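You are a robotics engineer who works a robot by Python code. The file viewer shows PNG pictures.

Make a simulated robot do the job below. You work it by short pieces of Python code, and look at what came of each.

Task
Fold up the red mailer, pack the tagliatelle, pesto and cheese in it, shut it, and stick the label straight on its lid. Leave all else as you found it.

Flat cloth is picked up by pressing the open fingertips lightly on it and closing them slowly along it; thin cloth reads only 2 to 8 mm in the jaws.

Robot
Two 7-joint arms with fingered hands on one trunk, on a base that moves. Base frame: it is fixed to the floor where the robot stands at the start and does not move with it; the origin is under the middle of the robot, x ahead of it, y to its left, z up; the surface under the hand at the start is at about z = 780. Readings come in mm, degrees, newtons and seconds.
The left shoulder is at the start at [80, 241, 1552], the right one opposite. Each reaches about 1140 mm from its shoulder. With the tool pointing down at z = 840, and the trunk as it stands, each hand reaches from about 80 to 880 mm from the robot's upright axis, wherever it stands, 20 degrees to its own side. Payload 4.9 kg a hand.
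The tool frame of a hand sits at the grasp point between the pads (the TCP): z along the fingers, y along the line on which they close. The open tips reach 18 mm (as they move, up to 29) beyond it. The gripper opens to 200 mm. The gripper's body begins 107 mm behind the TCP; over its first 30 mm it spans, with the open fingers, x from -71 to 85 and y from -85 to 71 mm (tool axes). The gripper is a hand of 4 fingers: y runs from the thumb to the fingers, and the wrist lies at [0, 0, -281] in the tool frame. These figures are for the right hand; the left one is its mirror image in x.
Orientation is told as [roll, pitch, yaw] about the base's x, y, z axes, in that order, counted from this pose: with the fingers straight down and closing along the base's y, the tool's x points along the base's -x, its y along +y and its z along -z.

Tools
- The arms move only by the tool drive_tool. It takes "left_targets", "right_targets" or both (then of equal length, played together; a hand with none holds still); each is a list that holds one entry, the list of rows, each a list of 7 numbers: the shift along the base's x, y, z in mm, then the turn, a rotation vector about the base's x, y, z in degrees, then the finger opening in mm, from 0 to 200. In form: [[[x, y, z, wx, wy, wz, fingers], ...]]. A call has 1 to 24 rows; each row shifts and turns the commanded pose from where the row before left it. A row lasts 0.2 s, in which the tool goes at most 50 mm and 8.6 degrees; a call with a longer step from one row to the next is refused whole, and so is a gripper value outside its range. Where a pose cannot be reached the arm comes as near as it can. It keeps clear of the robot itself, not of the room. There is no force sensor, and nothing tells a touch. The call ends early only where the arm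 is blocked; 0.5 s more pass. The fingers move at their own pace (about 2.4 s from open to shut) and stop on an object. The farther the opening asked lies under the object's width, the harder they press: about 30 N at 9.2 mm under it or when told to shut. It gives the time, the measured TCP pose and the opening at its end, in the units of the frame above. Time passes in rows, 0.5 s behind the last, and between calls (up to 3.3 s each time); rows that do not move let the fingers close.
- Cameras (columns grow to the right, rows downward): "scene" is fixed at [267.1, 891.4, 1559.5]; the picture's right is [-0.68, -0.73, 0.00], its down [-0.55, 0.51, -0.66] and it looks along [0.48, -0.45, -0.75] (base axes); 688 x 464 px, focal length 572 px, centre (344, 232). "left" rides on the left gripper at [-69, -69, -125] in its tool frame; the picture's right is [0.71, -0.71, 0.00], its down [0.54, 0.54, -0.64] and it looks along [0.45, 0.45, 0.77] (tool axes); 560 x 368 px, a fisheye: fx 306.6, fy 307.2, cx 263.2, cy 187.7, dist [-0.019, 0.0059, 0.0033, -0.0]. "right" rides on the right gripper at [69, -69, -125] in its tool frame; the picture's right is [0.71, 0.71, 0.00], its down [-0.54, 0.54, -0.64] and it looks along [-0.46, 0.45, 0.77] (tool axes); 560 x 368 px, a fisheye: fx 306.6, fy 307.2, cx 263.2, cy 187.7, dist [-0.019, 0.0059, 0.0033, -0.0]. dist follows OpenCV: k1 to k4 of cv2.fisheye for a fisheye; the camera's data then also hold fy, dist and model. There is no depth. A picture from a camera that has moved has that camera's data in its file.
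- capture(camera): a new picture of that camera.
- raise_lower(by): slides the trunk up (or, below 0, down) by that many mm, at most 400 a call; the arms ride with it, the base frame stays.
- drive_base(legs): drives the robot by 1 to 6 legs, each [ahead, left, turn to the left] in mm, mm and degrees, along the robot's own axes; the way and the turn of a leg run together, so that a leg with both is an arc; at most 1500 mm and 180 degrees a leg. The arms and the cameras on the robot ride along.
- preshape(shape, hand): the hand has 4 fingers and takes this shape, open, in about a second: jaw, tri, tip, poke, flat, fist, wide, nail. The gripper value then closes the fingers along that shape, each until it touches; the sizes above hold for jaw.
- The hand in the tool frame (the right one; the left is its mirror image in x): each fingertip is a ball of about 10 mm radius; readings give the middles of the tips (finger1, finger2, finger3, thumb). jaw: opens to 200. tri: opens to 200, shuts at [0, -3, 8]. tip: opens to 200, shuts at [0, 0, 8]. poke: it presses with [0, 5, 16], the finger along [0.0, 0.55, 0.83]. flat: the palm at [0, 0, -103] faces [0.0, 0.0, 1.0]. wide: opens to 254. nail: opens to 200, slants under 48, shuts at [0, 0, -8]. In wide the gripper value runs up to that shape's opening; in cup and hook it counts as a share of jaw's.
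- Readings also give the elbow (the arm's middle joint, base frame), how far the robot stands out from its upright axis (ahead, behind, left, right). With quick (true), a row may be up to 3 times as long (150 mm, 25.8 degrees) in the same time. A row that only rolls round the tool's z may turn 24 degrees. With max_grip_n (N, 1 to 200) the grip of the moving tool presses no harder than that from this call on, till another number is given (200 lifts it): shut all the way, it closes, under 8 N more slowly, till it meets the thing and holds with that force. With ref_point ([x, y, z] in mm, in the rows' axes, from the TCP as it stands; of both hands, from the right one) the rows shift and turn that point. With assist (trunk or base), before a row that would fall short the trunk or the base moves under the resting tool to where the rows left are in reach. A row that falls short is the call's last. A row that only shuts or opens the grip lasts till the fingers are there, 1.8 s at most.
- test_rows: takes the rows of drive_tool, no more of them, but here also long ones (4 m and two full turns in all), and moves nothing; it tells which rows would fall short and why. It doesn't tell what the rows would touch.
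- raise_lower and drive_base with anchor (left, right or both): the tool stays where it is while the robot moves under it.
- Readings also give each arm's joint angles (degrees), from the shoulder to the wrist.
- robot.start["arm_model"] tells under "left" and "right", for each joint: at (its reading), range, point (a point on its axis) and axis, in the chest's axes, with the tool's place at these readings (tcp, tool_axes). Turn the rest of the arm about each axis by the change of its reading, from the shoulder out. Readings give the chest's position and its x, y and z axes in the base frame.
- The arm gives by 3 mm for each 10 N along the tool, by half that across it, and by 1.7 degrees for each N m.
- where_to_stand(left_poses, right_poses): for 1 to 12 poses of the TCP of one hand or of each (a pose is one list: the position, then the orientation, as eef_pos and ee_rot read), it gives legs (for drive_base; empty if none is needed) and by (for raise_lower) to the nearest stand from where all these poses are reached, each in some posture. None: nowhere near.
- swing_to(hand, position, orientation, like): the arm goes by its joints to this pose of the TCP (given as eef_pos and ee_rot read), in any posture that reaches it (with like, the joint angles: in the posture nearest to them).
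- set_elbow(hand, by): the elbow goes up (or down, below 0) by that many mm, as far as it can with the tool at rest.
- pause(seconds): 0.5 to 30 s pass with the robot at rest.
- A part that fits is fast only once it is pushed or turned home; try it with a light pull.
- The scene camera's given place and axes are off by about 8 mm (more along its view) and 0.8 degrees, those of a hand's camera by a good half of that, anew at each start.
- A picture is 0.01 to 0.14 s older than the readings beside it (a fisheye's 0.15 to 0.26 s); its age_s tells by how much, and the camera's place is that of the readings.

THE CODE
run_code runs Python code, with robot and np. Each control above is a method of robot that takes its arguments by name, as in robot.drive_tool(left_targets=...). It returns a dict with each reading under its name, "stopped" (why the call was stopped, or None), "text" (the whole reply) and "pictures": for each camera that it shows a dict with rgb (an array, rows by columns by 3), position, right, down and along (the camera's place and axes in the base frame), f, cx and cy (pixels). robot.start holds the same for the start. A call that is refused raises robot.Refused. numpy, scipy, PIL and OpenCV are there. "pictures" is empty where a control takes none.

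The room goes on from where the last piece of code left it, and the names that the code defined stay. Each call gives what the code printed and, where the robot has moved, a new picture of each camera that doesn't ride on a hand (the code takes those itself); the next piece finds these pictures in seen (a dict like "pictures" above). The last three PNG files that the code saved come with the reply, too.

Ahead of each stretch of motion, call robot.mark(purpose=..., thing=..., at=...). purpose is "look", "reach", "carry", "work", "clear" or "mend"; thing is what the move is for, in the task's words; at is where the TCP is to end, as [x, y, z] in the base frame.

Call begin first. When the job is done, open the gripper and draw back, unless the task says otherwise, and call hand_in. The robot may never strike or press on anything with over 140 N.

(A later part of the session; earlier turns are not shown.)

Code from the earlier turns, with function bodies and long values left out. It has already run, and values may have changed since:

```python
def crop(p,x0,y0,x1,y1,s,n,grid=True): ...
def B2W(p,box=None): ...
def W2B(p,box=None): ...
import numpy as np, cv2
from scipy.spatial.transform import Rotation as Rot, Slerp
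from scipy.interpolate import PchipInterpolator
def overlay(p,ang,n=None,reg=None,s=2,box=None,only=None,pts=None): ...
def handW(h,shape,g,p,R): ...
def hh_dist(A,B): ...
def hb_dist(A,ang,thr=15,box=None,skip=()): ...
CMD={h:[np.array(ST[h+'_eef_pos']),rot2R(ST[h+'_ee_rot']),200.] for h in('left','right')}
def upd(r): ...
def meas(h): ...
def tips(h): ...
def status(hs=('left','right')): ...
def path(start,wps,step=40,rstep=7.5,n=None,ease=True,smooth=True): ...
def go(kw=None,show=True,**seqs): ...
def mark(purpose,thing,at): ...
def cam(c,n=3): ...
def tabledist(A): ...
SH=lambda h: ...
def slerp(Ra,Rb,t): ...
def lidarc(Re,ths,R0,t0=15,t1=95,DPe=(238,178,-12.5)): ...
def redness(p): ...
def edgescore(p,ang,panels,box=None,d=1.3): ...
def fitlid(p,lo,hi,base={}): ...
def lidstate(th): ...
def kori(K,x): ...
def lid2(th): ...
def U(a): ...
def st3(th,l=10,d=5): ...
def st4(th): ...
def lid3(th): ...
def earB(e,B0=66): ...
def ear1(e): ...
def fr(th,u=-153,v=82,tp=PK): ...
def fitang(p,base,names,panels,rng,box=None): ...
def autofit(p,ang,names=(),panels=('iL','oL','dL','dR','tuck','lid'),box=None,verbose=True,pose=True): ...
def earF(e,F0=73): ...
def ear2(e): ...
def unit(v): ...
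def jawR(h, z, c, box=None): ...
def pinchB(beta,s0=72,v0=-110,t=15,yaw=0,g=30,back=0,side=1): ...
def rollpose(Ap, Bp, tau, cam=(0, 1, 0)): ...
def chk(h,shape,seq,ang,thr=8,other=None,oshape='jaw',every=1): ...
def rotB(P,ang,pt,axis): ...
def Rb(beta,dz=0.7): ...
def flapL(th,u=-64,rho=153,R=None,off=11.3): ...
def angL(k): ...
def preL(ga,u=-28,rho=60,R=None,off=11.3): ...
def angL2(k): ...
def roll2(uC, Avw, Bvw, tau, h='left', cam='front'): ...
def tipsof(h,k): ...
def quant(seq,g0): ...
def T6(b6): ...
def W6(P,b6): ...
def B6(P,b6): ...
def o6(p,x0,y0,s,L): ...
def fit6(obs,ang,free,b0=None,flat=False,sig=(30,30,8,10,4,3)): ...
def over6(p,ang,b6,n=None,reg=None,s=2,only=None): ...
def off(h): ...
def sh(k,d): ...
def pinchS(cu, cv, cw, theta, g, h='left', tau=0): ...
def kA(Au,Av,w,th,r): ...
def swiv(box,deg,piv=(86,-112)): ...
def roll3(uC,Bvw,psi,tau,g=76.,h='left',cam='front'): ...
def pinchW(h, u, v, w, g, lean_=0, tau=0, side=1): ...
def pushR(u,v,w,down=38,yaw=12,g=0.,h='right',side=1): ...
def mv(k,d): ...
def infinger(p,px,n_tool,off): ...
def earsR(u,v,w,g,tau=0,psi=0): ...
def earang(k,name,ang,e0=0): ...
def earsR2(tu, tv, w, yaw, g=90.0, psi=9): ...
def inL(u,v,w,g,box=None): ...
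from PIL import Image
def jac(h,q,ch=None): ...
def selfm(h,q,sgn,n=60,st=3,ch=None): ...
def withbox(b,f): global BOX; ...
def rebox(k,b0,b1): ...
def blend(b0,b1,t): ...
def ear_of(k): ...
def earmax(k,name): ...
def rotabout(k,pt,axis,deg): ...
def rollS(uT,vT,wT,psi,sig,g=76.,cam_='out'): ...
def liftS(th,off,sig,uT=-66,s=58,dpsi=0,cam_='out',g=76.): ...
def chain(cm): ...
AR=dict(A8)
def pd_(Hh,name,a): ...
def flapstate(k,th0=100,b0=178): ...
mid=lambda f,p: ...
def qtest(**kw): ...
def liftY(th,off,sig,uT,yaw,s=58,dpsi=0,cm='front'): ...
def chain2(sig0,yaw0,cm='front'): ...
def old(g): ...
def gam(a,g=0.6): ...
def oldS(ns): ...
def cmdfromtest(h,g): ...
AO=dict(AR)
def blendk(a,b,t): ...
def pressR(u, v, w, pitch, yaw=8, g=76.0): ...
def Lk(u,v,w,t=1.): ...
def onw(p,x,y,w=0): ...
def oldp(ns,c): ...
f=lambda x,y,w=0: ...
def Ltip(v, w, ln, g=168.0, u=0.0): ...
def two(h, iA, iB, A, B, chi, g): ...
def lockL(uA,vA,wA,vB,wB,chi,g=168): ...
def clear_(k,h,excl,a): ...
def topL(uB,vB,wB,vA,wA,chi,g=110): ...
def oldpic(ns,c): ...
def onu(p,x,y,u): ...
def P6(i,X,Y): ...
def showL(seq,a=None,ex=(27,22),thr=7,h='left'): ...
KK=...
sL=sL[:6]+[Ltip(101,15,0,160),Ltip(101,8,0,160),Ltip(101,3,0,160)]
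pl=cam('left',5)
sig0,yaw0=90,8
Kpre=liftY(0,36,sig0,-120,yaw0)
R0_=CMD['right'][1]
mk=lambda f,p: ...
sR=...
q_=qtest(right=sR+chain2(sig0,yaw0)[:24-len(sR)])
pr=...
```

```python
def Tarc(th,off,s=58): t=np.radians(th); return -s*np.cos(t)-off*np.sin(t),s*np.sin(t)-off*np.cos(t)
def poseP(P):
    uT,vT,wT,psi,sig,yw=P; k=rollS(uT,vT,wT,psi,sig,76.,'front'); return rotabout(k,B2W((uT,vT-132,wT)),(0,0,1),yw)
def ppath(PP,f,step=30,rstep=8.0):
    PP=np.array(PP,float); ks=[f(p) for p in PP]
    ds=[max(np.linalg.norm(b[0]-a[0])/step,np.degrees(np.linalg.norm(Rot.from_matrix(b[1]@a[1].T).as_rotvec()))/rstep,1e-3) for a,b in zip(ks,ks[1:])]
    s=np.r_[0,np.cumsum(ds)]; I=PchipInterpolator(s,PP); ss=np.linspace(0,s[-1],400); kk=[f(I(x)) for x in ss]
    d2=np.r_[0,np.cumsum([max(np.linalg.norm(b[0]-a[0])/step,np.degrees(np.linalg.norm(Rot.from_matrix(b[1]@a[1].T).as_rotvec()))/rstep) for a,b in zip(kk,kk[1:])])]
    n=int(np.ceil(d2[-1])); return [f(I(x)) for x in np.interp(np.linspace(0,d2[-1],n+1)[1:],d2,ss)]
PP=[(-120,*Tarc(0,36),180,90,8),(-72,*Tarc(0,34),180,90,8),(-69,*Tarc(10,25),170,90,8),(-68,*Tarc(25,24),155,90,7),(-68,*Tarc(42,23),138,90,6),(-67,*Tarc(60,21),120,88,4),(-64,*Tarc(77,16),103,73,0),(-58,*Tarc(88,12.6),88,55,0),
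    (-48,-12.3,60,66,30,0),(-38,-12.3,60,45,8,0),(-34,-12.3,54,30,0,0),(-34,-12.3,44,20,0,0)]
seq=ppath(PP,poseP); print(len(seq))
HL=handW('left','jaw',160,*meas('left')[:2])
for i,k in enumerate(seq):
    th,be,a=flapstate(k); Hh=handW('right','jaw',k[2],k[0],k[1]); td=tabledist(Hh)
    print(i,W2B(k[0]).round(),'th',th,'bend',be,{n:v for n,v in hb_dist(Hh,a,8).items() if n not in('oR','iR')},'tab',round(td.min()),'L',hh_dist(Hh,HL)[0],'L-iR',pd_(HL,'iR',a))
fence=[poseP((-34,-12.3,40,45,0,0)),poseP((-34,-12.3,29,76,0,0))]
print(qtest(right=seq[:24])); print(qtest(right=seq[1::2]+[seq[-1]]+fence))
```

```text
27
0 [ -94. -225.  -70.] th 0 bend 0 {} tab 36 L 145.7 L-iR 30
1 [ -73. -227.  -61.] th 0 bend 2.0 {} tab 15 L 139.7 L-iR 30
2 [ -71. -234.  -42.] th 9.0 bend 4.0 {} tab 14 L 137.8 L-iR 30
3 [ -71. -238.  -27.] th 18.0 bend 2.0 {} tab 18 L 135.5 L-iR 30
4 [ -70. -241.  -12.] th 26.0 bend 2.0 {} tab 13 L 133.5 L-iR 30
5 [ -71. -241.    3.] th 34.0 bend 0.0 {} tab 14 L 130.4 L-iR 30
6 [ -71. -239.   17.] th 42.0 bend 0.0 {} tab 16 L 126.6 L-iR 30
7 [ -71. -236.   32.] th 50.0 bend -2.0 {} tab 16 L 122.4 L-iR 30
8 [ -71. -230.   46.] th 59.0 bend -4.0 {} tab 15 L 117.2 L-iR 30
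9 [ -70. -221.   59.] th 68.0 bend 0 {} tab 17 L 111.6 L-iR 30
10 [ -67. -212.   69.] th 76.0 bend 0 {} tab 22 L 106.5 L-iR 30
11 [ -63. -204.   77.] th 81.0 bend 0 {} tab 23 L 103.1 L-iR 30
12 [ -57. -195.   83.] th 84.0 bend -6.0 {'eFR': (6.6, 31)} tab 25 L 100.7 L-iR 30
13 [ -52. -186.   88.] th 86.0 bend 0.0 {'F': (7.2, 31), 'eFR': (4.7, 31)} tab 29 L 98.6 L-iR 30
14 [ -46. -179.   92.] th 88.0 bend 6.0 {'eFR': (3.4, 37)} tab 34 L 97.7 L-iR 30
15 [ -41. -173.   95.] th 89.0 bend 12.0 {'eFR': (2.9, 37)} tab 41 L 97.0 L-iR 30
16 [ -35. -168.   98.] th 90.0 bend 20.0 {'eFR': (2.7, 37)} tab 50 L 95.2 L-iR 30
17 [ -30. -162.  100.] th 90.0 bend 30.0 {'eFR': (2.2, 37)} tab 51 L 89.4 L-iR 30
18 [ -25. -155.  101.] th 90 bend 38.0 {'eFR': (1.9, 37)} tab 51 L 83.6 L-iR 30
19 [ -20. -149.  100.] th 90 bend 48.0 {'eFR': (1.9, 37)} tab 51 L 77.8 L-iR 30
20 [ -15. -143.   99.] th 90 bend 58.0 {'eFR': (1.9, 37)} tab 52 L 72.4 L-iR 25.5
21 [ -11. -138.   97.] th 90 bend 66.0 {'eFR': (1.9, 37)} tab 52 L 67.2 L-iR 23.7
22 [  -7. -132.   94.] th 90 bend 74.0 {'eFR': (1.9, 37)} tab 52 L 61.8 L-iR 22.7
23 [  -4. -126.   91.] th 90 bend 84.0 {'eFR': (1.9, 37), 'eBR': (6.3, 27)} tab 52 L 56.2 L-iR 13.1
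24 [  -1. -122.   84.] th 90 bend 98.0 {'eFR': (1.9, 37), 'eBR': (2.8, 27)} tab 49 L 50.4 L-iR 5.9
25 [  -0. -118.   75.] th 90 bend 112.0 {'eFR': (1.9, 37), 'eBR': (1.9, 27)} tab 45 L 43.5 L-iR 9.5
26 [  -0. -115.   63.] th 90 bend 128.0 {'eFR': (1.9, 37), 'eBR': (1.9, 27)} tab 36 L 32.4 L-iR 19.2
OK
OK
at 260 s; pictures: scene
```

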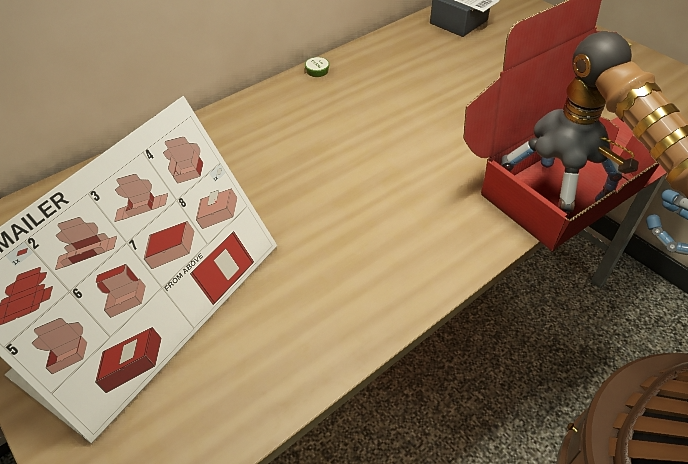

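```python
def PT(th,off,uT=-68,yw=7): return poseP((uT,*Tarc(th,off),180-th,90,yw))
s1=[seq[0],seq[1],PT(8,26,-69,8),PT(15,24.5,-69,8),PT(19,24),PT(23,24),PT(27,24),PT(32,23.5),PT(38,23,-68,6.5),seq[6]]
q_=qtest(right=s1+seq[7:21]); print(q_)
if q_=='OK':
    mark('work','red mailer',seq[-1][0])
    r=go(right=s1)
    pr=cam('right'); pl=cam('left'); ps=cam('scene')
    a=dict(AR); a.update(oR=43,eFR=85,eBR=85)
    overlay(pr,a,'r.png',None,2); overlay(pl,a,'l.png',None,2)
```

```text
OK
["right joints allow a turn about the tool's z of: [130.0, -130.0]"]
t 262.0 stopped None base [1.1, 3.2, -0.0] chest [0.9, -2.2, 1462.0]
left p [552.4  85.8 803.7] box [ 0.5 38.  20.1] err [ 1.2 -0.2  9.1] rerr [-1.7  0.1 -0.1] g 160.4 
   q [-17.0, 5.5, -0.1, 98.9, 1.8, -104.0, -35.1] elbow [160.7, 215.6, 1022.3] 
   tips [[-90.3, -1.3, 7.8], [-0.4, 88.6, 7.9], [91.7, 0.3, 8.0], [0.0, -90.7, 7.9]]
right p [ 442.9 -181.7  798.8] box [ -72.2 -241.7   15.2] err [-1.6 -2.3 -2.3] rerr [-0.6  0.4  0.5] g 75.1 
   q [-24.8, -33.9, -3.2, 89.6, 43.6, 43.9, 56.9] elbow [-116.5, -329.0, 1068.5] 
   tips [[45.7, 1.1, 8.3], [-0.1, 47.5, 8.6], [-48.3, -0.4, 8.3], [-0.4, -44.9, 7.0]]
at 262 s; pictures: scene, r.png, l.png
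```

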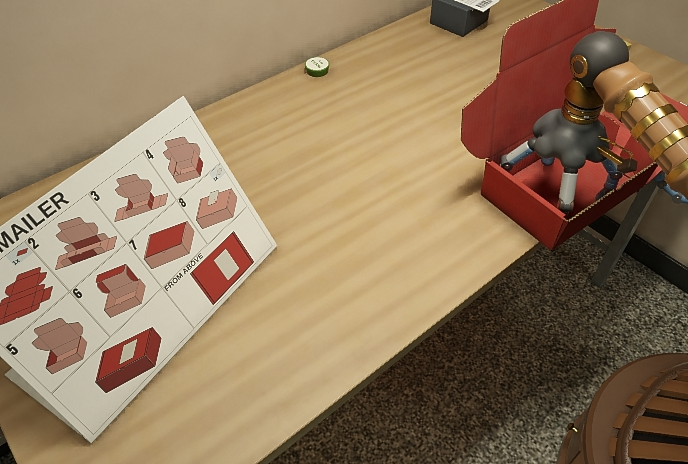

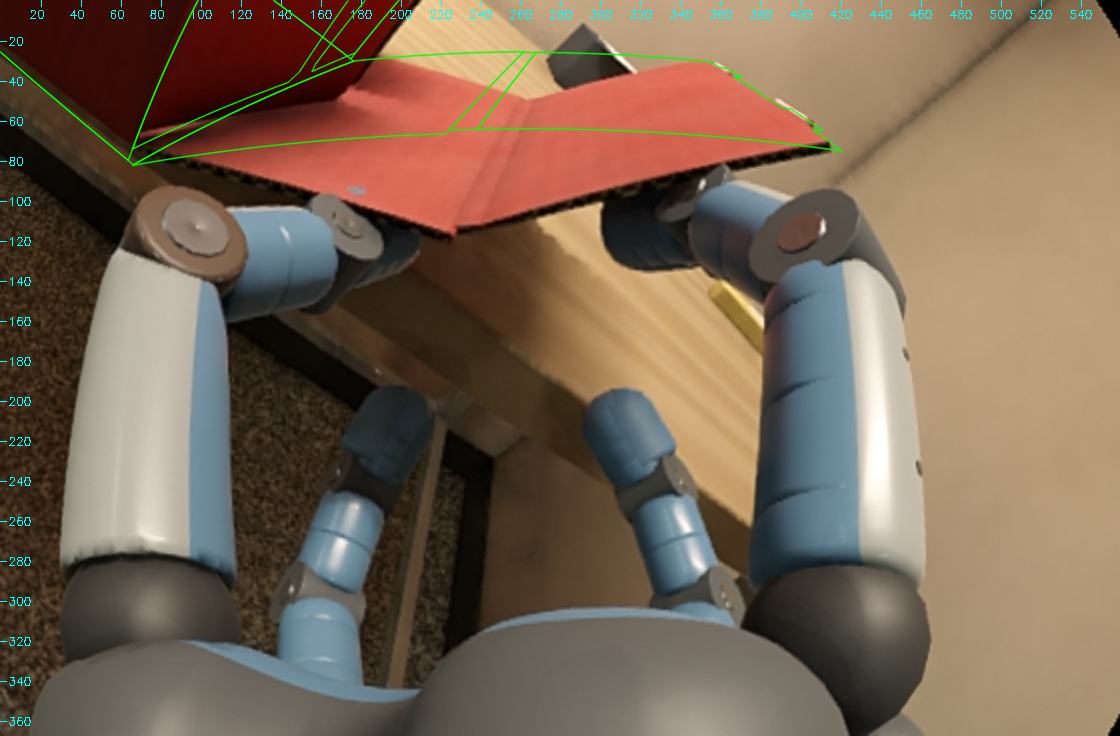

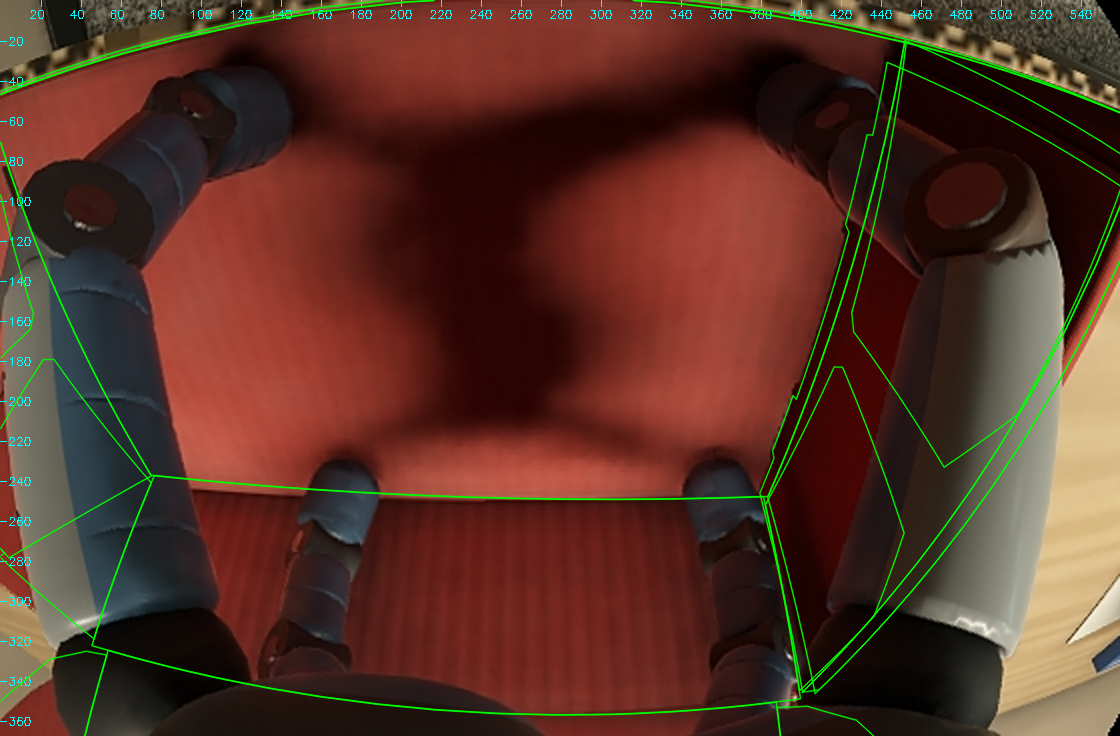

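```python
obs=o6(pr,0,0,2,[('oR',(-86.5,-216,0),455,232),('oR',(86.5,-216,0),525,99),('iR',(-80,-303,0),830,142),('iR',(80,-303,0),712,60),('oR',[(-86.5,-132,0),(-86.5,-216,0)],250,173),('oR',[(86.5,-132,0),(86.5,-216,0)],420,68),('eFR',(-90,-207,-2.3),338,101),('eFR',(-90,-130,-2.3),138,134)])
a=dict(AR); a.update(oR=23,sR=22,iR=22,eFR=72)
b6,a6=fit6(obs,a,('oR','iR','eFR','F'),None,False,(3,3,6,1,3,2))
over6(pr,a6,b6,'r.png',(0,0,300,140),4)
Image.fromarray(gam(pr['rgb'][0:120,40:240],0.5)).resize((1200,720),Image.BICUBIC).save('l2.png')
crop(ps,560,60,688,230,6,'s.png')
```

```text
b6 [546.42  47.5  785.78  -8.23  -1.93   0.23] sd [1.61 0.75 5.85 0.37 2.5  0.34] {'oR': (22.4, 2.5), 'iR': (13.7, 0.9), 'eFR': (70.8, 1.0), 'F': (83.6, 1.3)} res [2.  0.3 1.6 3.1 0.3 0.2 0.1 1.5]
at 262 s; pictures: r.png, l2.png, s.png
```

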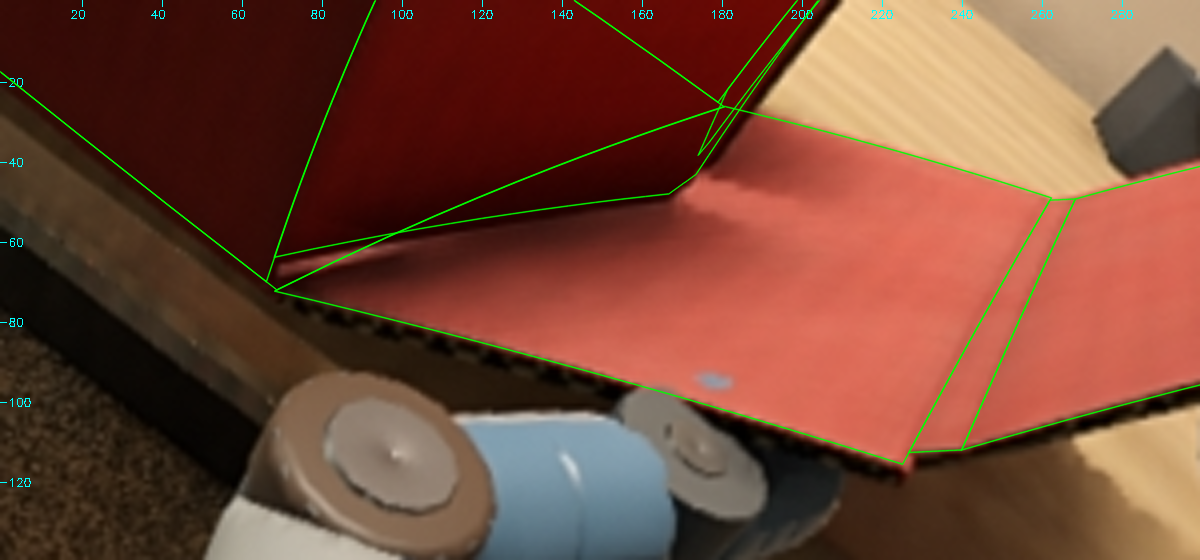

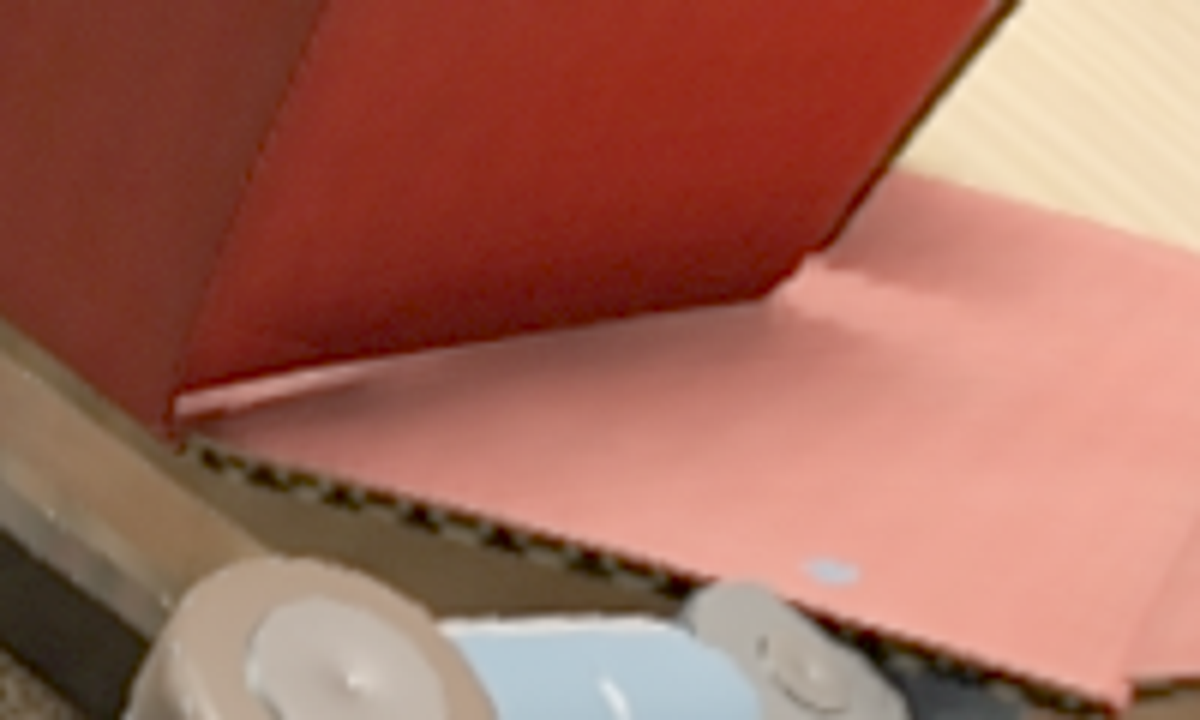

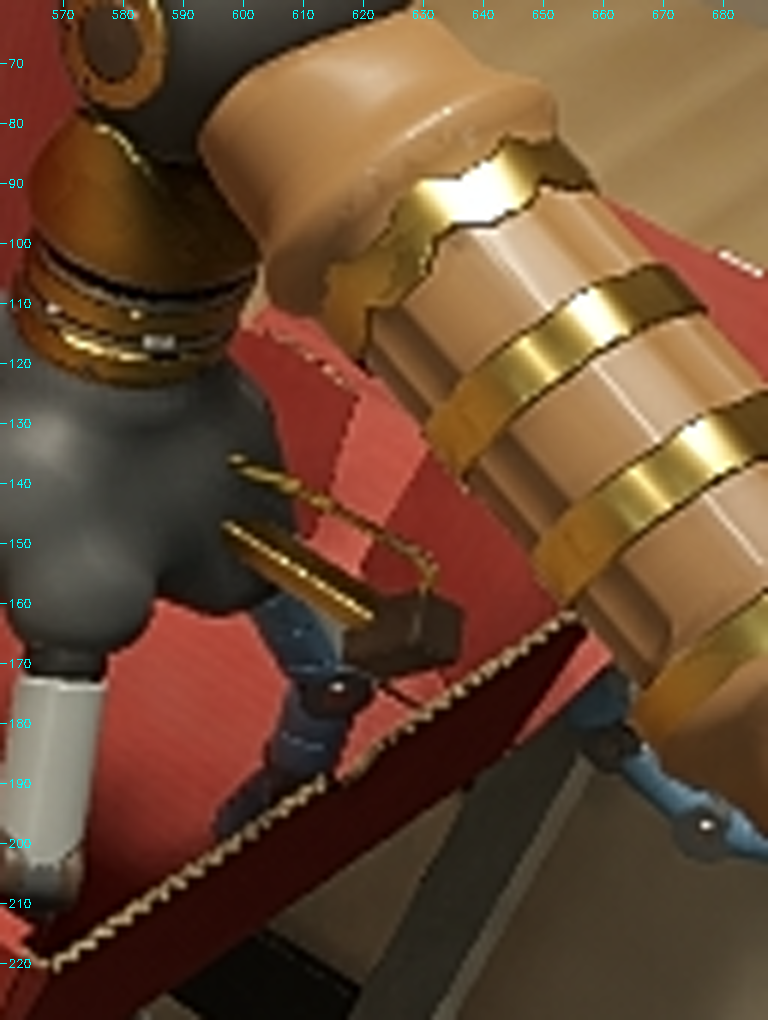

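```python
r=robot.pause(seconds=4); upd(r); status()
pr2=cam('right')
Image.fromarray(np.vstack([gam(pr['rgb'][0:130,40:260],0.5),gam(pr2['rgb'][0:130,40:260],0.5)])).resize((220*4,260*4),Image.BICUBIC).save('l2.png')
```

```text
t 266.0 stopped None base [1.1, 3.2, -0.0] chest [0.7, -1.1, 1463.3]
left p [552.8  86.1 803.9] box [ 0.9 38.4 20.3] err [1.6 0.1 9.3] rerr [-1.6  0.1 -0.3] g 160.9 
   q [-17.0, 5.6, -0.2, 98.9, 1.6, -104.2, -35.3] elbow [160.7, 215.6, 1022.3] 
   tips [[-90.2, 0.5, 8.9], [-0.3, 89.8, 7.8], [89.2, 0.0, 7.7], [0.0, -90.7, 7.9]]
right p [ 442.7 -182.2  798.9] box [ -72.3 -242.3   15.3] err [-1.8 -2.8 -2.2] rerr [-0.6  0.3  0.4] g 76.3 
   q [-24.9, -33.9, -3.1, 89.4, 43.5, 44.0, 57.0] elbow [-118.3, -329.3, 1069.0] 
   tips [[47.9, -0.2, 8.3], [-0.1, 47.5, 8.6], [-48.3, -0.4, 8.3], [-0.4, -48.5, 8.0]]
at 266 s; pictures: scene, l2.png
```

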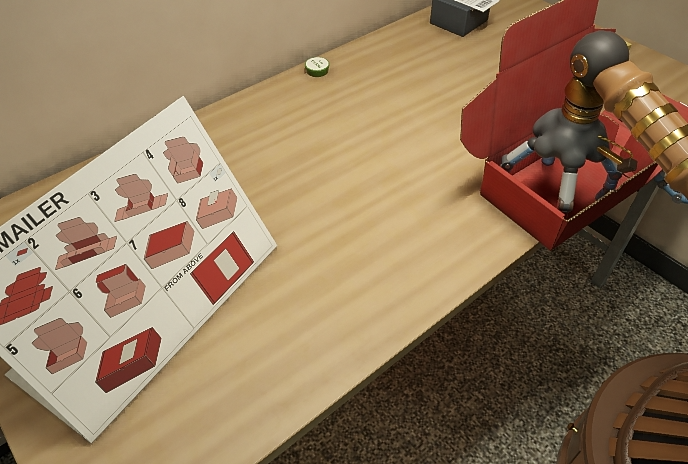

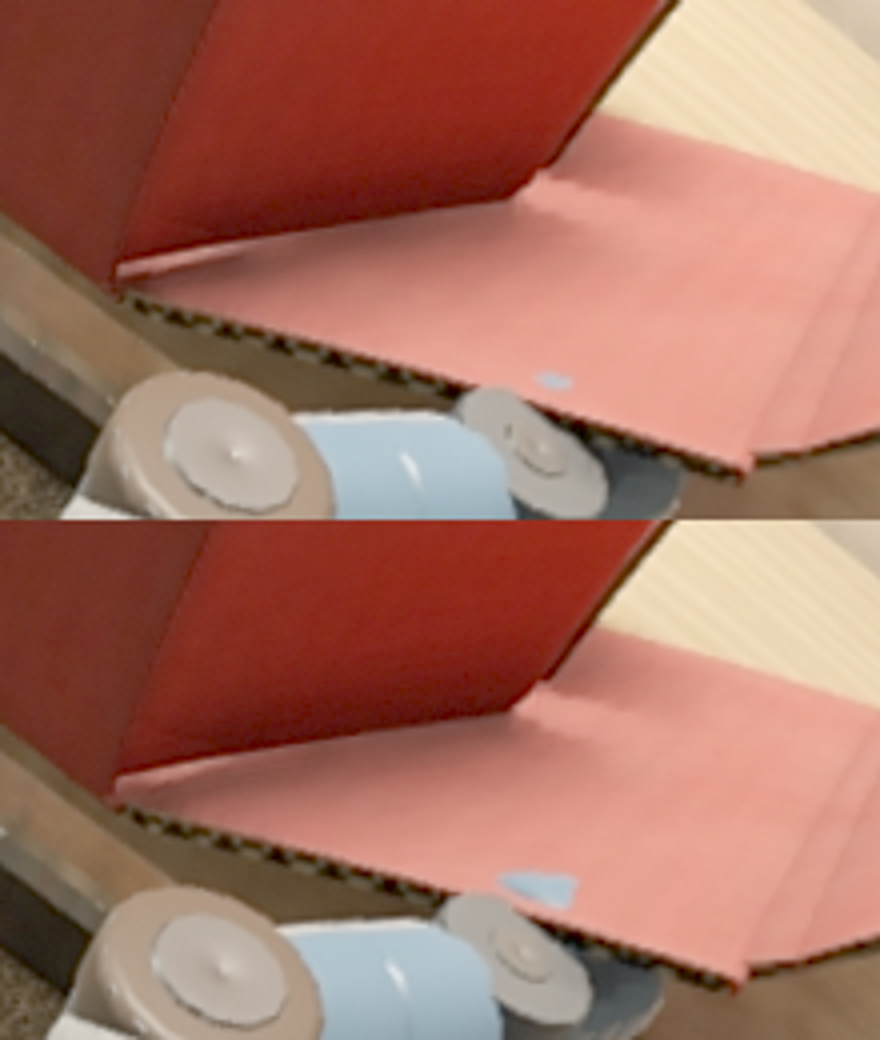

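```python
BOX=np.array([546.7,48.0,783.6,-7.9])
AJ=dict(AR); AJ.update(eFR=71,eBR=76,F=84.5)
def flapP(th,be,sT=58,offT=12.5,offF=12.5,d=67.9):
    t=np.radians(th); eo=np.array([-np.cos(t),np.sin(t)]); no=np.array([-np.sin(t),-np.cos(t)])
    T=sT*eo+offT*no; t1=np.radians(th+be/2); t2=np.radians(th+be)
    S=84*eo+6*np.array([-np.cos(t1),np.sin(t1)]); ei=np.array([-np.cos(t2),np.sin(t2)]); ni=np.array([-np.sin(t2),-np.cos(t2)])
    Q=S+offF*ni-T; b=Q@ei; rho=-b+np.sqrt(b*b-Q@Q+d*d); F=T+Q+rho*ei
    return T[0],T[1],np.degrees(np.arctan2(F[1]-T[1],F[0]-T[0]))%360,rho
def bendfor(k,th):
    Hh=handW('right','jaw',k[2],k[0],k[1]); ids=Hh[:,4]//10; Hi=Hh[(ids==0)|(ids==1)]; a=dict(AJ)
    for b in np.arange(148,-10,-2.):
        a.update(oR=th,sR=b/2,iR=b/2)
        if pd_(Hi,'iR',a)<-0.5: b+=2; break
    a.update(oR=th,sR=b/2,iR=b/2); return b,a
km=[*meas('right')[:2],76.]; print('now',bendfor(km,24)[0],tipsof('right',km).round().tolist())
for th,be,sT,oT,uT,sig,yw in [(22,55,58,24,-68,90,6),(22,80,58,20,-67,90,5),(22,105,58,17,-65,90,4),(24,125,58,15,-63,88,3),(30,125,58,13,-62,85,2),(45,100,58,13,-60,72,0),(62,95,58,13,-54,48,0),(78,95,58,12.5,-44,22,0),(90,100,58,12.3,-36,4,0),(90,128,44,12.3,-34,0,0)]:
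    v_,w_,psi,rho=flapP(th,be,sT,oT); k=poseP((uT,v_,w_,psi,sig,yw)); b,a=bendfor(k,th); Hh=handW('right','jaw',76,k[0],k[1]); td=tabledist(Hh)
    print(th,be,'T',round(v_),round(w_),'psi',round(psi),'rho',round(rho),'bend',b,hb_dist(Hh,a,9),'tab',round(td.min()),int(Hh[td.argmin(),4]),'L',hh_dist(Hh,HL)[0])
```

```text
now 40.0 [[-63.0, -244.0, 63.0], [-58.0, -289.0, 13.0], [-64.0, -239.0, -33.0], [-69.0, -194.0, 18.0]]
22 55 T -63 -1 psi 123 rho 24 bend 62.0 {'iR': (-0.2, 1)} tab 18 27 L 135.6
22 80 T -61 3 psi 113 rho 27 bend 82.0 {'oR': (7.6, 37), 'iR': (0.4, 2)} tab 17 27 L 134.3
22 105 T -60 6 psi 97 rho 36 bend 106.0 {'oR': (4.6, 37), 'iR': (0.7, 7)} tab 16 27 L 135.4
24 125 T -59 10 psi 76 rho 48 bend 126.0 {'oR': (2.6, 37), 'iR': (1.0, 7)} tab 17 37 L 113.9
30 125 T -57 18 psi 68 rho 51 bend 126.0 {'F': (8.1, 1), 'eFR': (5.4, 1), 'oR': (0.6, 37), 'iR': (1.0, 7)} tab 20 37 L 103.2
45 100 T -50 32 psi 76 rho 39 bend 100.0 {'oR': (0.6, 37), 'iR': (0.1, 7)} tab 30 37 L 114.4
62 95 T -39 45 psi 63 rho 37 bend 96.0 {'oR': (0.6, 37), 'iR': (0.8, 7)} tab 39 37 L 96.2
78 95 T -24 54 psi 47 rho 38 bend 96.0 {'eFR': (-2.8, 37), 'oR': (0.1, 37), 'iR': (0.8, 7)} tab 46 37 L 68.9
90 100 T -12 58 psi 31 rho 40 bend 100.0 {'eFR': (-8.7, 32), 'eBR': (-10.7, 27), 'oR': (-0.1, 37), 'iR': (0.1, 7)} tab 50 37 L 46.9
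90 128 T -12 44 psi 19 rho 49 bend 128.0 {'eFR': (-9.8, 32), 'eBR': (-10.3, 27), 'oR': (-0.1, 37), 'iR': (0.1, 7)} tab 36 27 L 31.3
at 266 s; pictures: none, as the robot has not moved
```

```python
def PF(th,be,sT,oT,uT,sig,yw):
    v_,w_,psi,rho=flapP(th,be,sT,oT); return (uT,v_,w_,psi,sig,yw)
P0=(-68,*Tarc(42,23),138,90,6)
PA=[P0,PF(22,60,58,21,-68,90,6),PF(22,85,58,18,-67,90,5),PF(22,108,58,16,-65,90,4),PF(25,124,58,14.5,-63,88,3),PF(30,125,58,13,-62,85,2)]
PB=[PA[-1],PF(45,104,58,13,-60,72,0),PF(62,97,58,13,-54,48,0),PF(78,97,58,12.5,-44,22,0),PF(88,104,56,12.3,-36,4,0),PF(90,128,44,12.3,-34,0,0)]
sA=ppath(PA,poseP,step=20,rstep=7.5); sB=ppath(PB,poseP,step=20,rstep=7.8)
print(len(sA),len(sB),np.linalg.norm(poseP(P0)[0]-CMD['right'][0]))
q_=qtest(right=sA+sB[:24-len(sA)]); print(q_, qtest(right=sA[1::2]+sB[::2]+[sB[-1]]+fence))
if q_=='OK':
    r=go(right=sA)
    pr=cam('right'); pl=cam('left')
    a=dict(AJ); a.update(oR=30,sR=62,iR=63,eFR=78,eBR=78)
    overlay(pr,a,'r.png',None,2); overlay(pl,a,'l.png',None,2)
```

```text
10 14 2.015811092602716
OK OK
["right joints allow a turn about the tool's z of: [210.0, -30.0]"]
t 268.5 stopped None base [1.1, 3.2, -0.0] chest [1.2, -0.8, 1461.5]
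left p [552.2  86.8 801.6] box [ 0.1 39.2 18. ] err [1.  0.8 7. ] rerr [-0.3 -0.1  0. ] g 160.0 
   q [-17.4, 5.7, -0.6, 98.5, 0.4, -104.0, -34.5] elbow [160.2, 216.8, 1019.7] 
   tips [[-88.2, 0.3, 8.9], [-0.3, 89.8, 7.8], [90.3, -0.7, 8.3], [0.0, -90.7, 7.9]]
right p [ 450.8 -150.6  846.1] box [ -67.7 -209.9   62.5] err [-1.6 -1.3  0.5] rerr [-0.6  0.4 -0.1] g 76.8 
   q [-1.9, -37.8, -12.0, 99.3, 26.7, 30.0, -7.7] elbow [-162.5, -239.5, 1083.0] 
   tips [[47.2, 1.3, 8.1], [-0.1, 47.5, 8.6], [-48.3, -0.4, 8.3], [-0.1, -50.8, 9.3]]
at 268 s; pictures: scene, r.png, l.png
```

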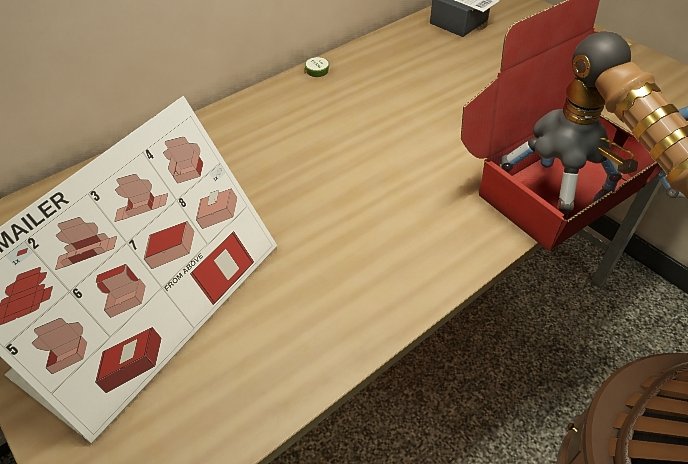

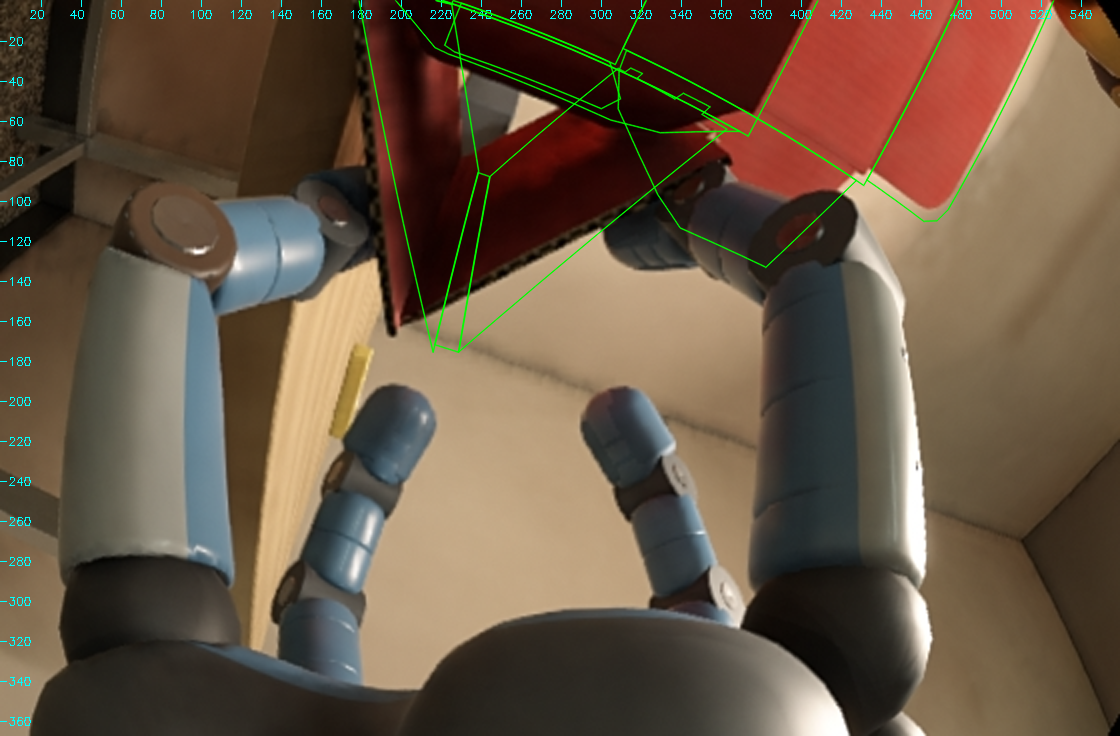

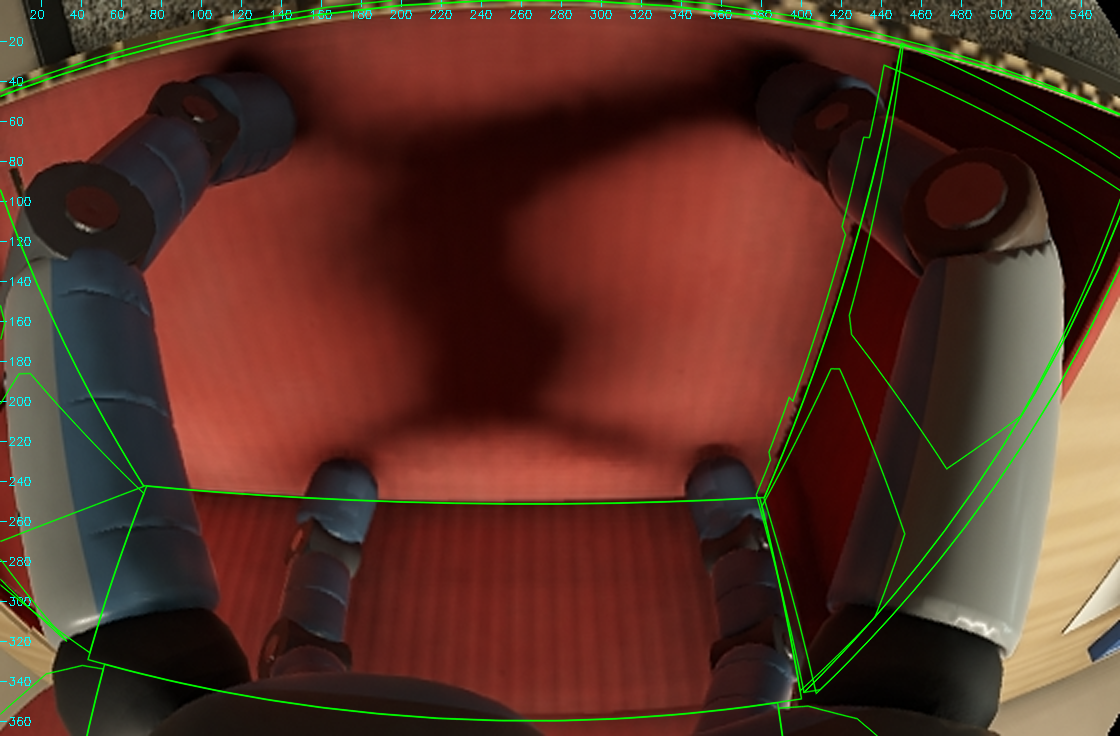

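```python
pr=cam('right',6)
Image.fromarray(gam(pr['rgb'][0:180,170:400],0.45)).resize((230*5,180*5),Image.BICUBIC).save('l2.png')
ps=cam('scene'); crop(ps,560,60,688,230,6,'s.png')
```

```text
at 268 s; pictures: l2.png, s.png
```

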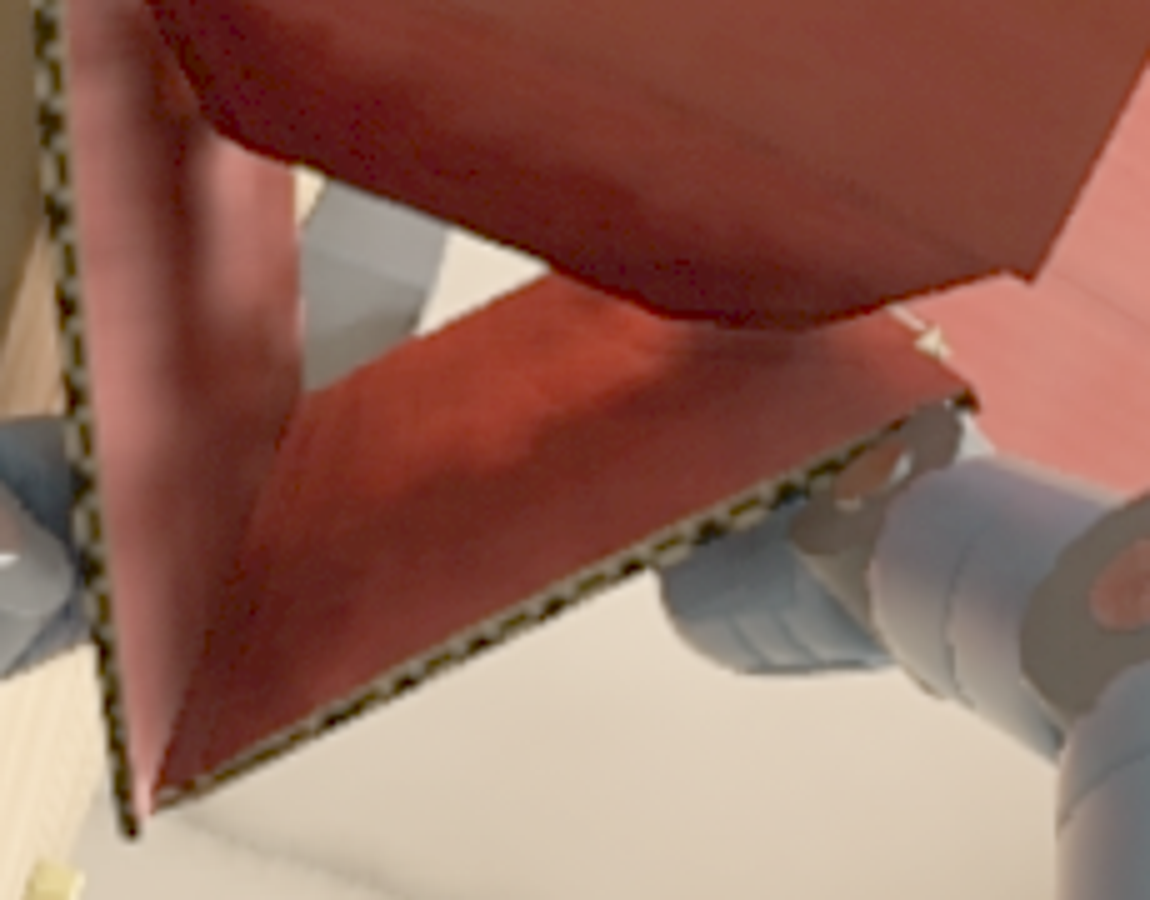

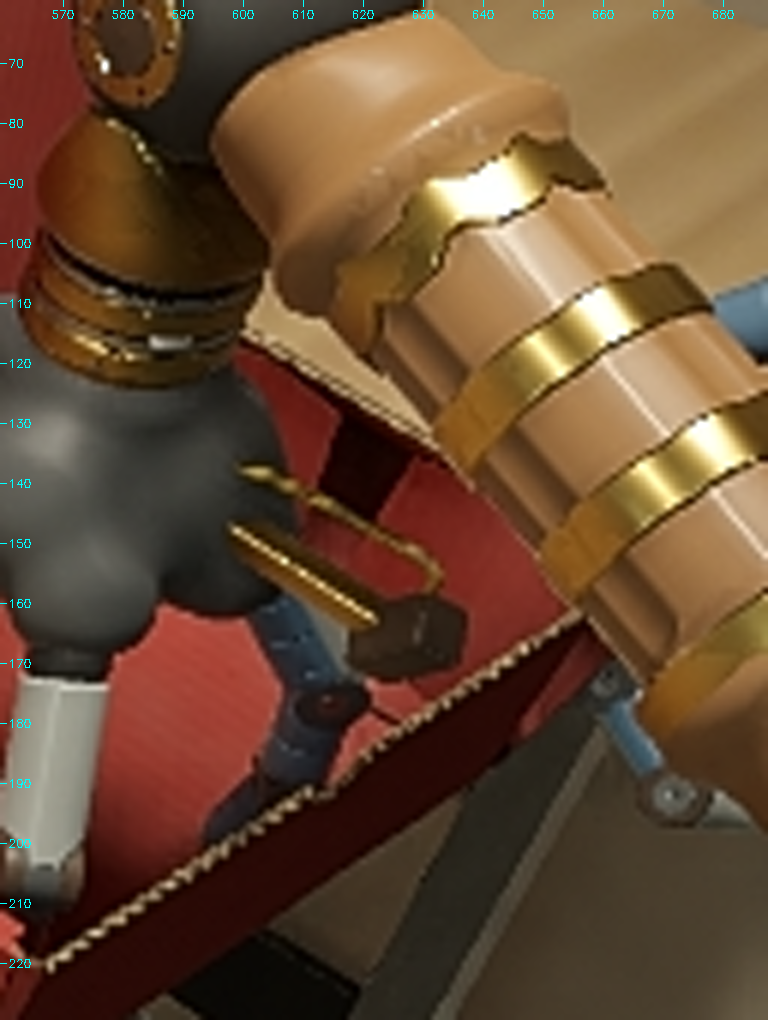

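```python
obs=o6(pr,170,0,5,[('F',(-168,-130,-2.3),1030,282),('eFR',(-162,-187,-2.3),805,328),('eFR',(-150,-211,-2.3),660,316),('eFR',[(-150,-211,-2.3),(-94,-211,-2.3)],400,205),('oR',(-86.5,-216,-1),135,838),('oR',(86.5,-216,0),300,398),('iR',(-80,-303,0),968,392),('oR',[(-86.5,-132,0),(-86.5,-216,0)],68,100),('oR',[(86.5,-132,0),(86.5,-216,0)],294,200),('iR',[(-83,-222,0),(-80,-303,0)],500,618),('iR',[(83,-222,0),(80,-303,0)],480,302)])
obs+=o6(pl,0,0,2,[('B',[(86,-100,0),(86,100,0)],300,497),('B',[(86,-100,0),(86,100,0)],600,502)])
a=dict(AJ); a.update(oR=25,sR=59,iR=59,eFR=75)
b6,a6=fit6(obs,a,('oR','iR','sR','eFR','F'),None,True,(5,5,6,1,3,2))
over6(pr,a6,b6,'r.png',(170,0,400,180),5)
```

```text
b6 [547.78  53.47 783.6   -7.29   0.     0.  ] sd [0.88 0.64 7.2  0.28 3.6  2.4 ] {'oR': (22.5, 0.4), 'iR': (-2.5, 12.4), 'sR': (121.5, 11.4), 'eFR': (73.9, 0.6), 'F': (85.0, 0.5)} res [3.  3.4 0.7 0.5 1.6 0.6 0.4 1.  0.6 0.6 0.6 0.8 0.2]
at 268 s; pictures: r.png
```

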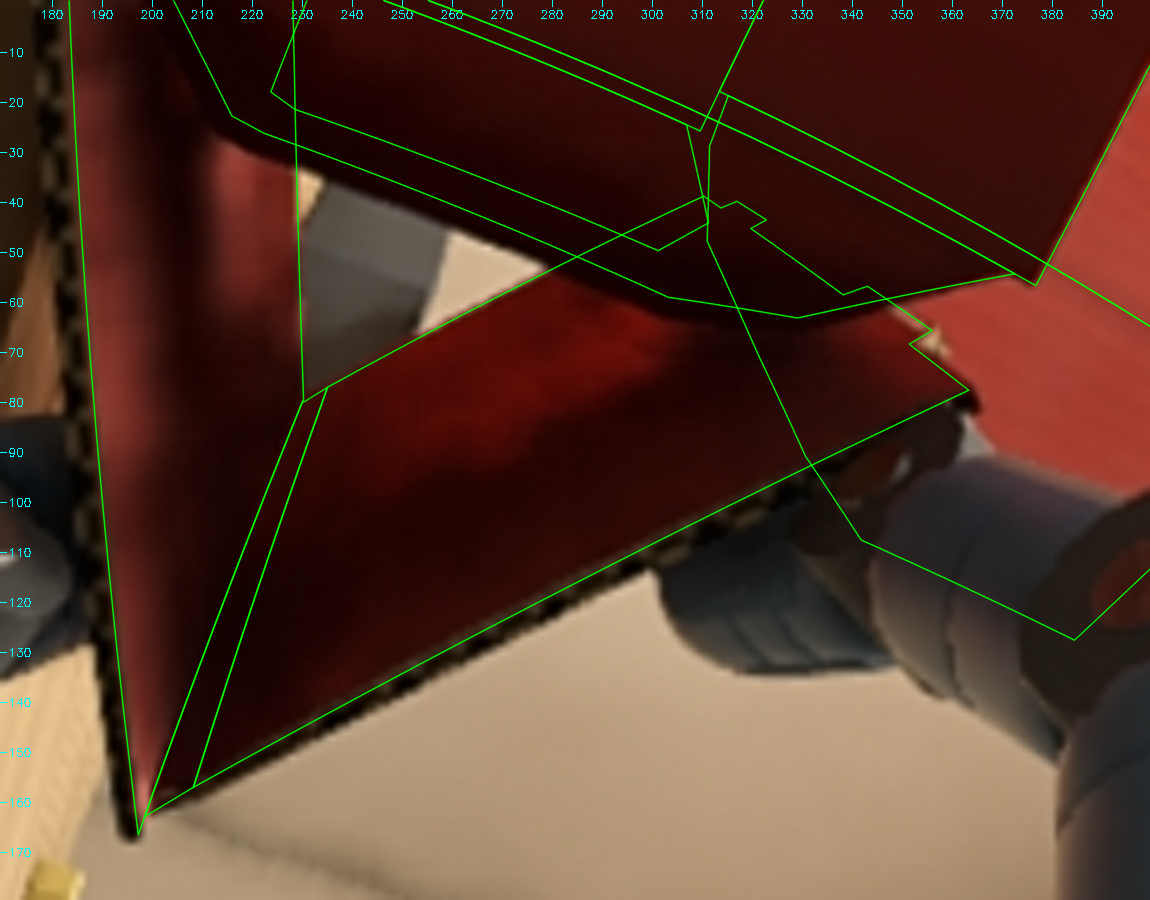

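```python
BOX=np.array([547.6,53.2,783.6,-7.4])
print(np.round([W2B(t)+[0,132,0] for t in tips('right')],1)); print((tipsof('right',CMD['right'])+[0,132,0]).round(1))
sA=[poseP((-63,-63,11,69,86,2)),poseP((-63,-62,7,66,86,2)),poseP((-63,-60.5,7,65,86,2))]
print([(tipsof('right',k)[0]+[0,132,0]).round(1) for k in sA])
kL=mv(CMD['left'],(0,0,-3))
r=go(left=[kL]*3,right=sA)
pr=cam('right',5)
print(np.round([W2B(t)+[0,132,0] for t in tips('right')],1))
a=dict(a6); a.update(oR=20,eFR=80); a['sR']=121; a['iR']=4
overlay(pr,a,'r.png',(170,0,400,180),5)
Image.fromarray(gam(pr['rgb'][0:180,170:400],0.45)).resize((230*5,180*5),Image.BICUBIC).save('l2.png')
```

```text
[[ -65.5  -38.9   81.7]
 [ -57.6  -99.9  105.9]
 [ -57.6 -125.9   43.1]
 [ -64.4  -62.3   15.3]]
[[ -64.5  -36.4   80.8]
 [ -57.   -99.   105.8]
 [ -56.3 -124.1   42.7]
 [ -63.9  -61.5   17.7]]
[array([-63.8, -38.7,  74.4]), array([-64. , -34.4,  69. ]), array([-64. , -31.8,  68.5])]
["left joints allow a turn about the tool's z of: [140.0, -210.0]", "right joints allow a turn about the tool's z of: [210.0, -20.0]"]
t 269.6 stopped None base [1.1, 3.2, -0.0] chest [-0.3, 0.9, 1463.1]
left p [554.1  86.9 801. ] box [ 2.1 34.3 17.4] err [2.9 0.9 9.4] rerr [-0.4 -0.   0.3] g 160.7 
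   q [-17.3, 5.9, -0.5, 98.1, 0.4, -104.0, -34.4] elbow [165.3, 215.2, 1021.6] 
   tips [[-89.3, -0.2, 9.0], [-0.3, 89.8, 7.8], [90.4, -1.5, 8.3], [0.0, -90.7, 7.9]]
right p [ 452.1 -145.1  840.6] box [ -69.2 -208.9   57. ] err [-1.1  0.7  4.7] rerr [ 0.6 -0.2  0. ] g 75.9 
   q [-1.5, -36.8, -12.9, 97.3, 26.6, 31.9, -9.8] elbow [-156.6, -238.2, 1081.4] 
   tips [[47.8, 4.6, 8.0], [-0.1, 47.5, 8.6], [-48.3, -0.4, 8.3], [0.2, -44.4, 7.0]]
[[ -64.9  -33.2   78. ]
 [ -57.8  -92.8  101.2]
 [ -56.9 -121.    39.3]
 [ -64.8  -60.6   15.4]]
at 270 s; pictures: scene, r.png, l2.png
```

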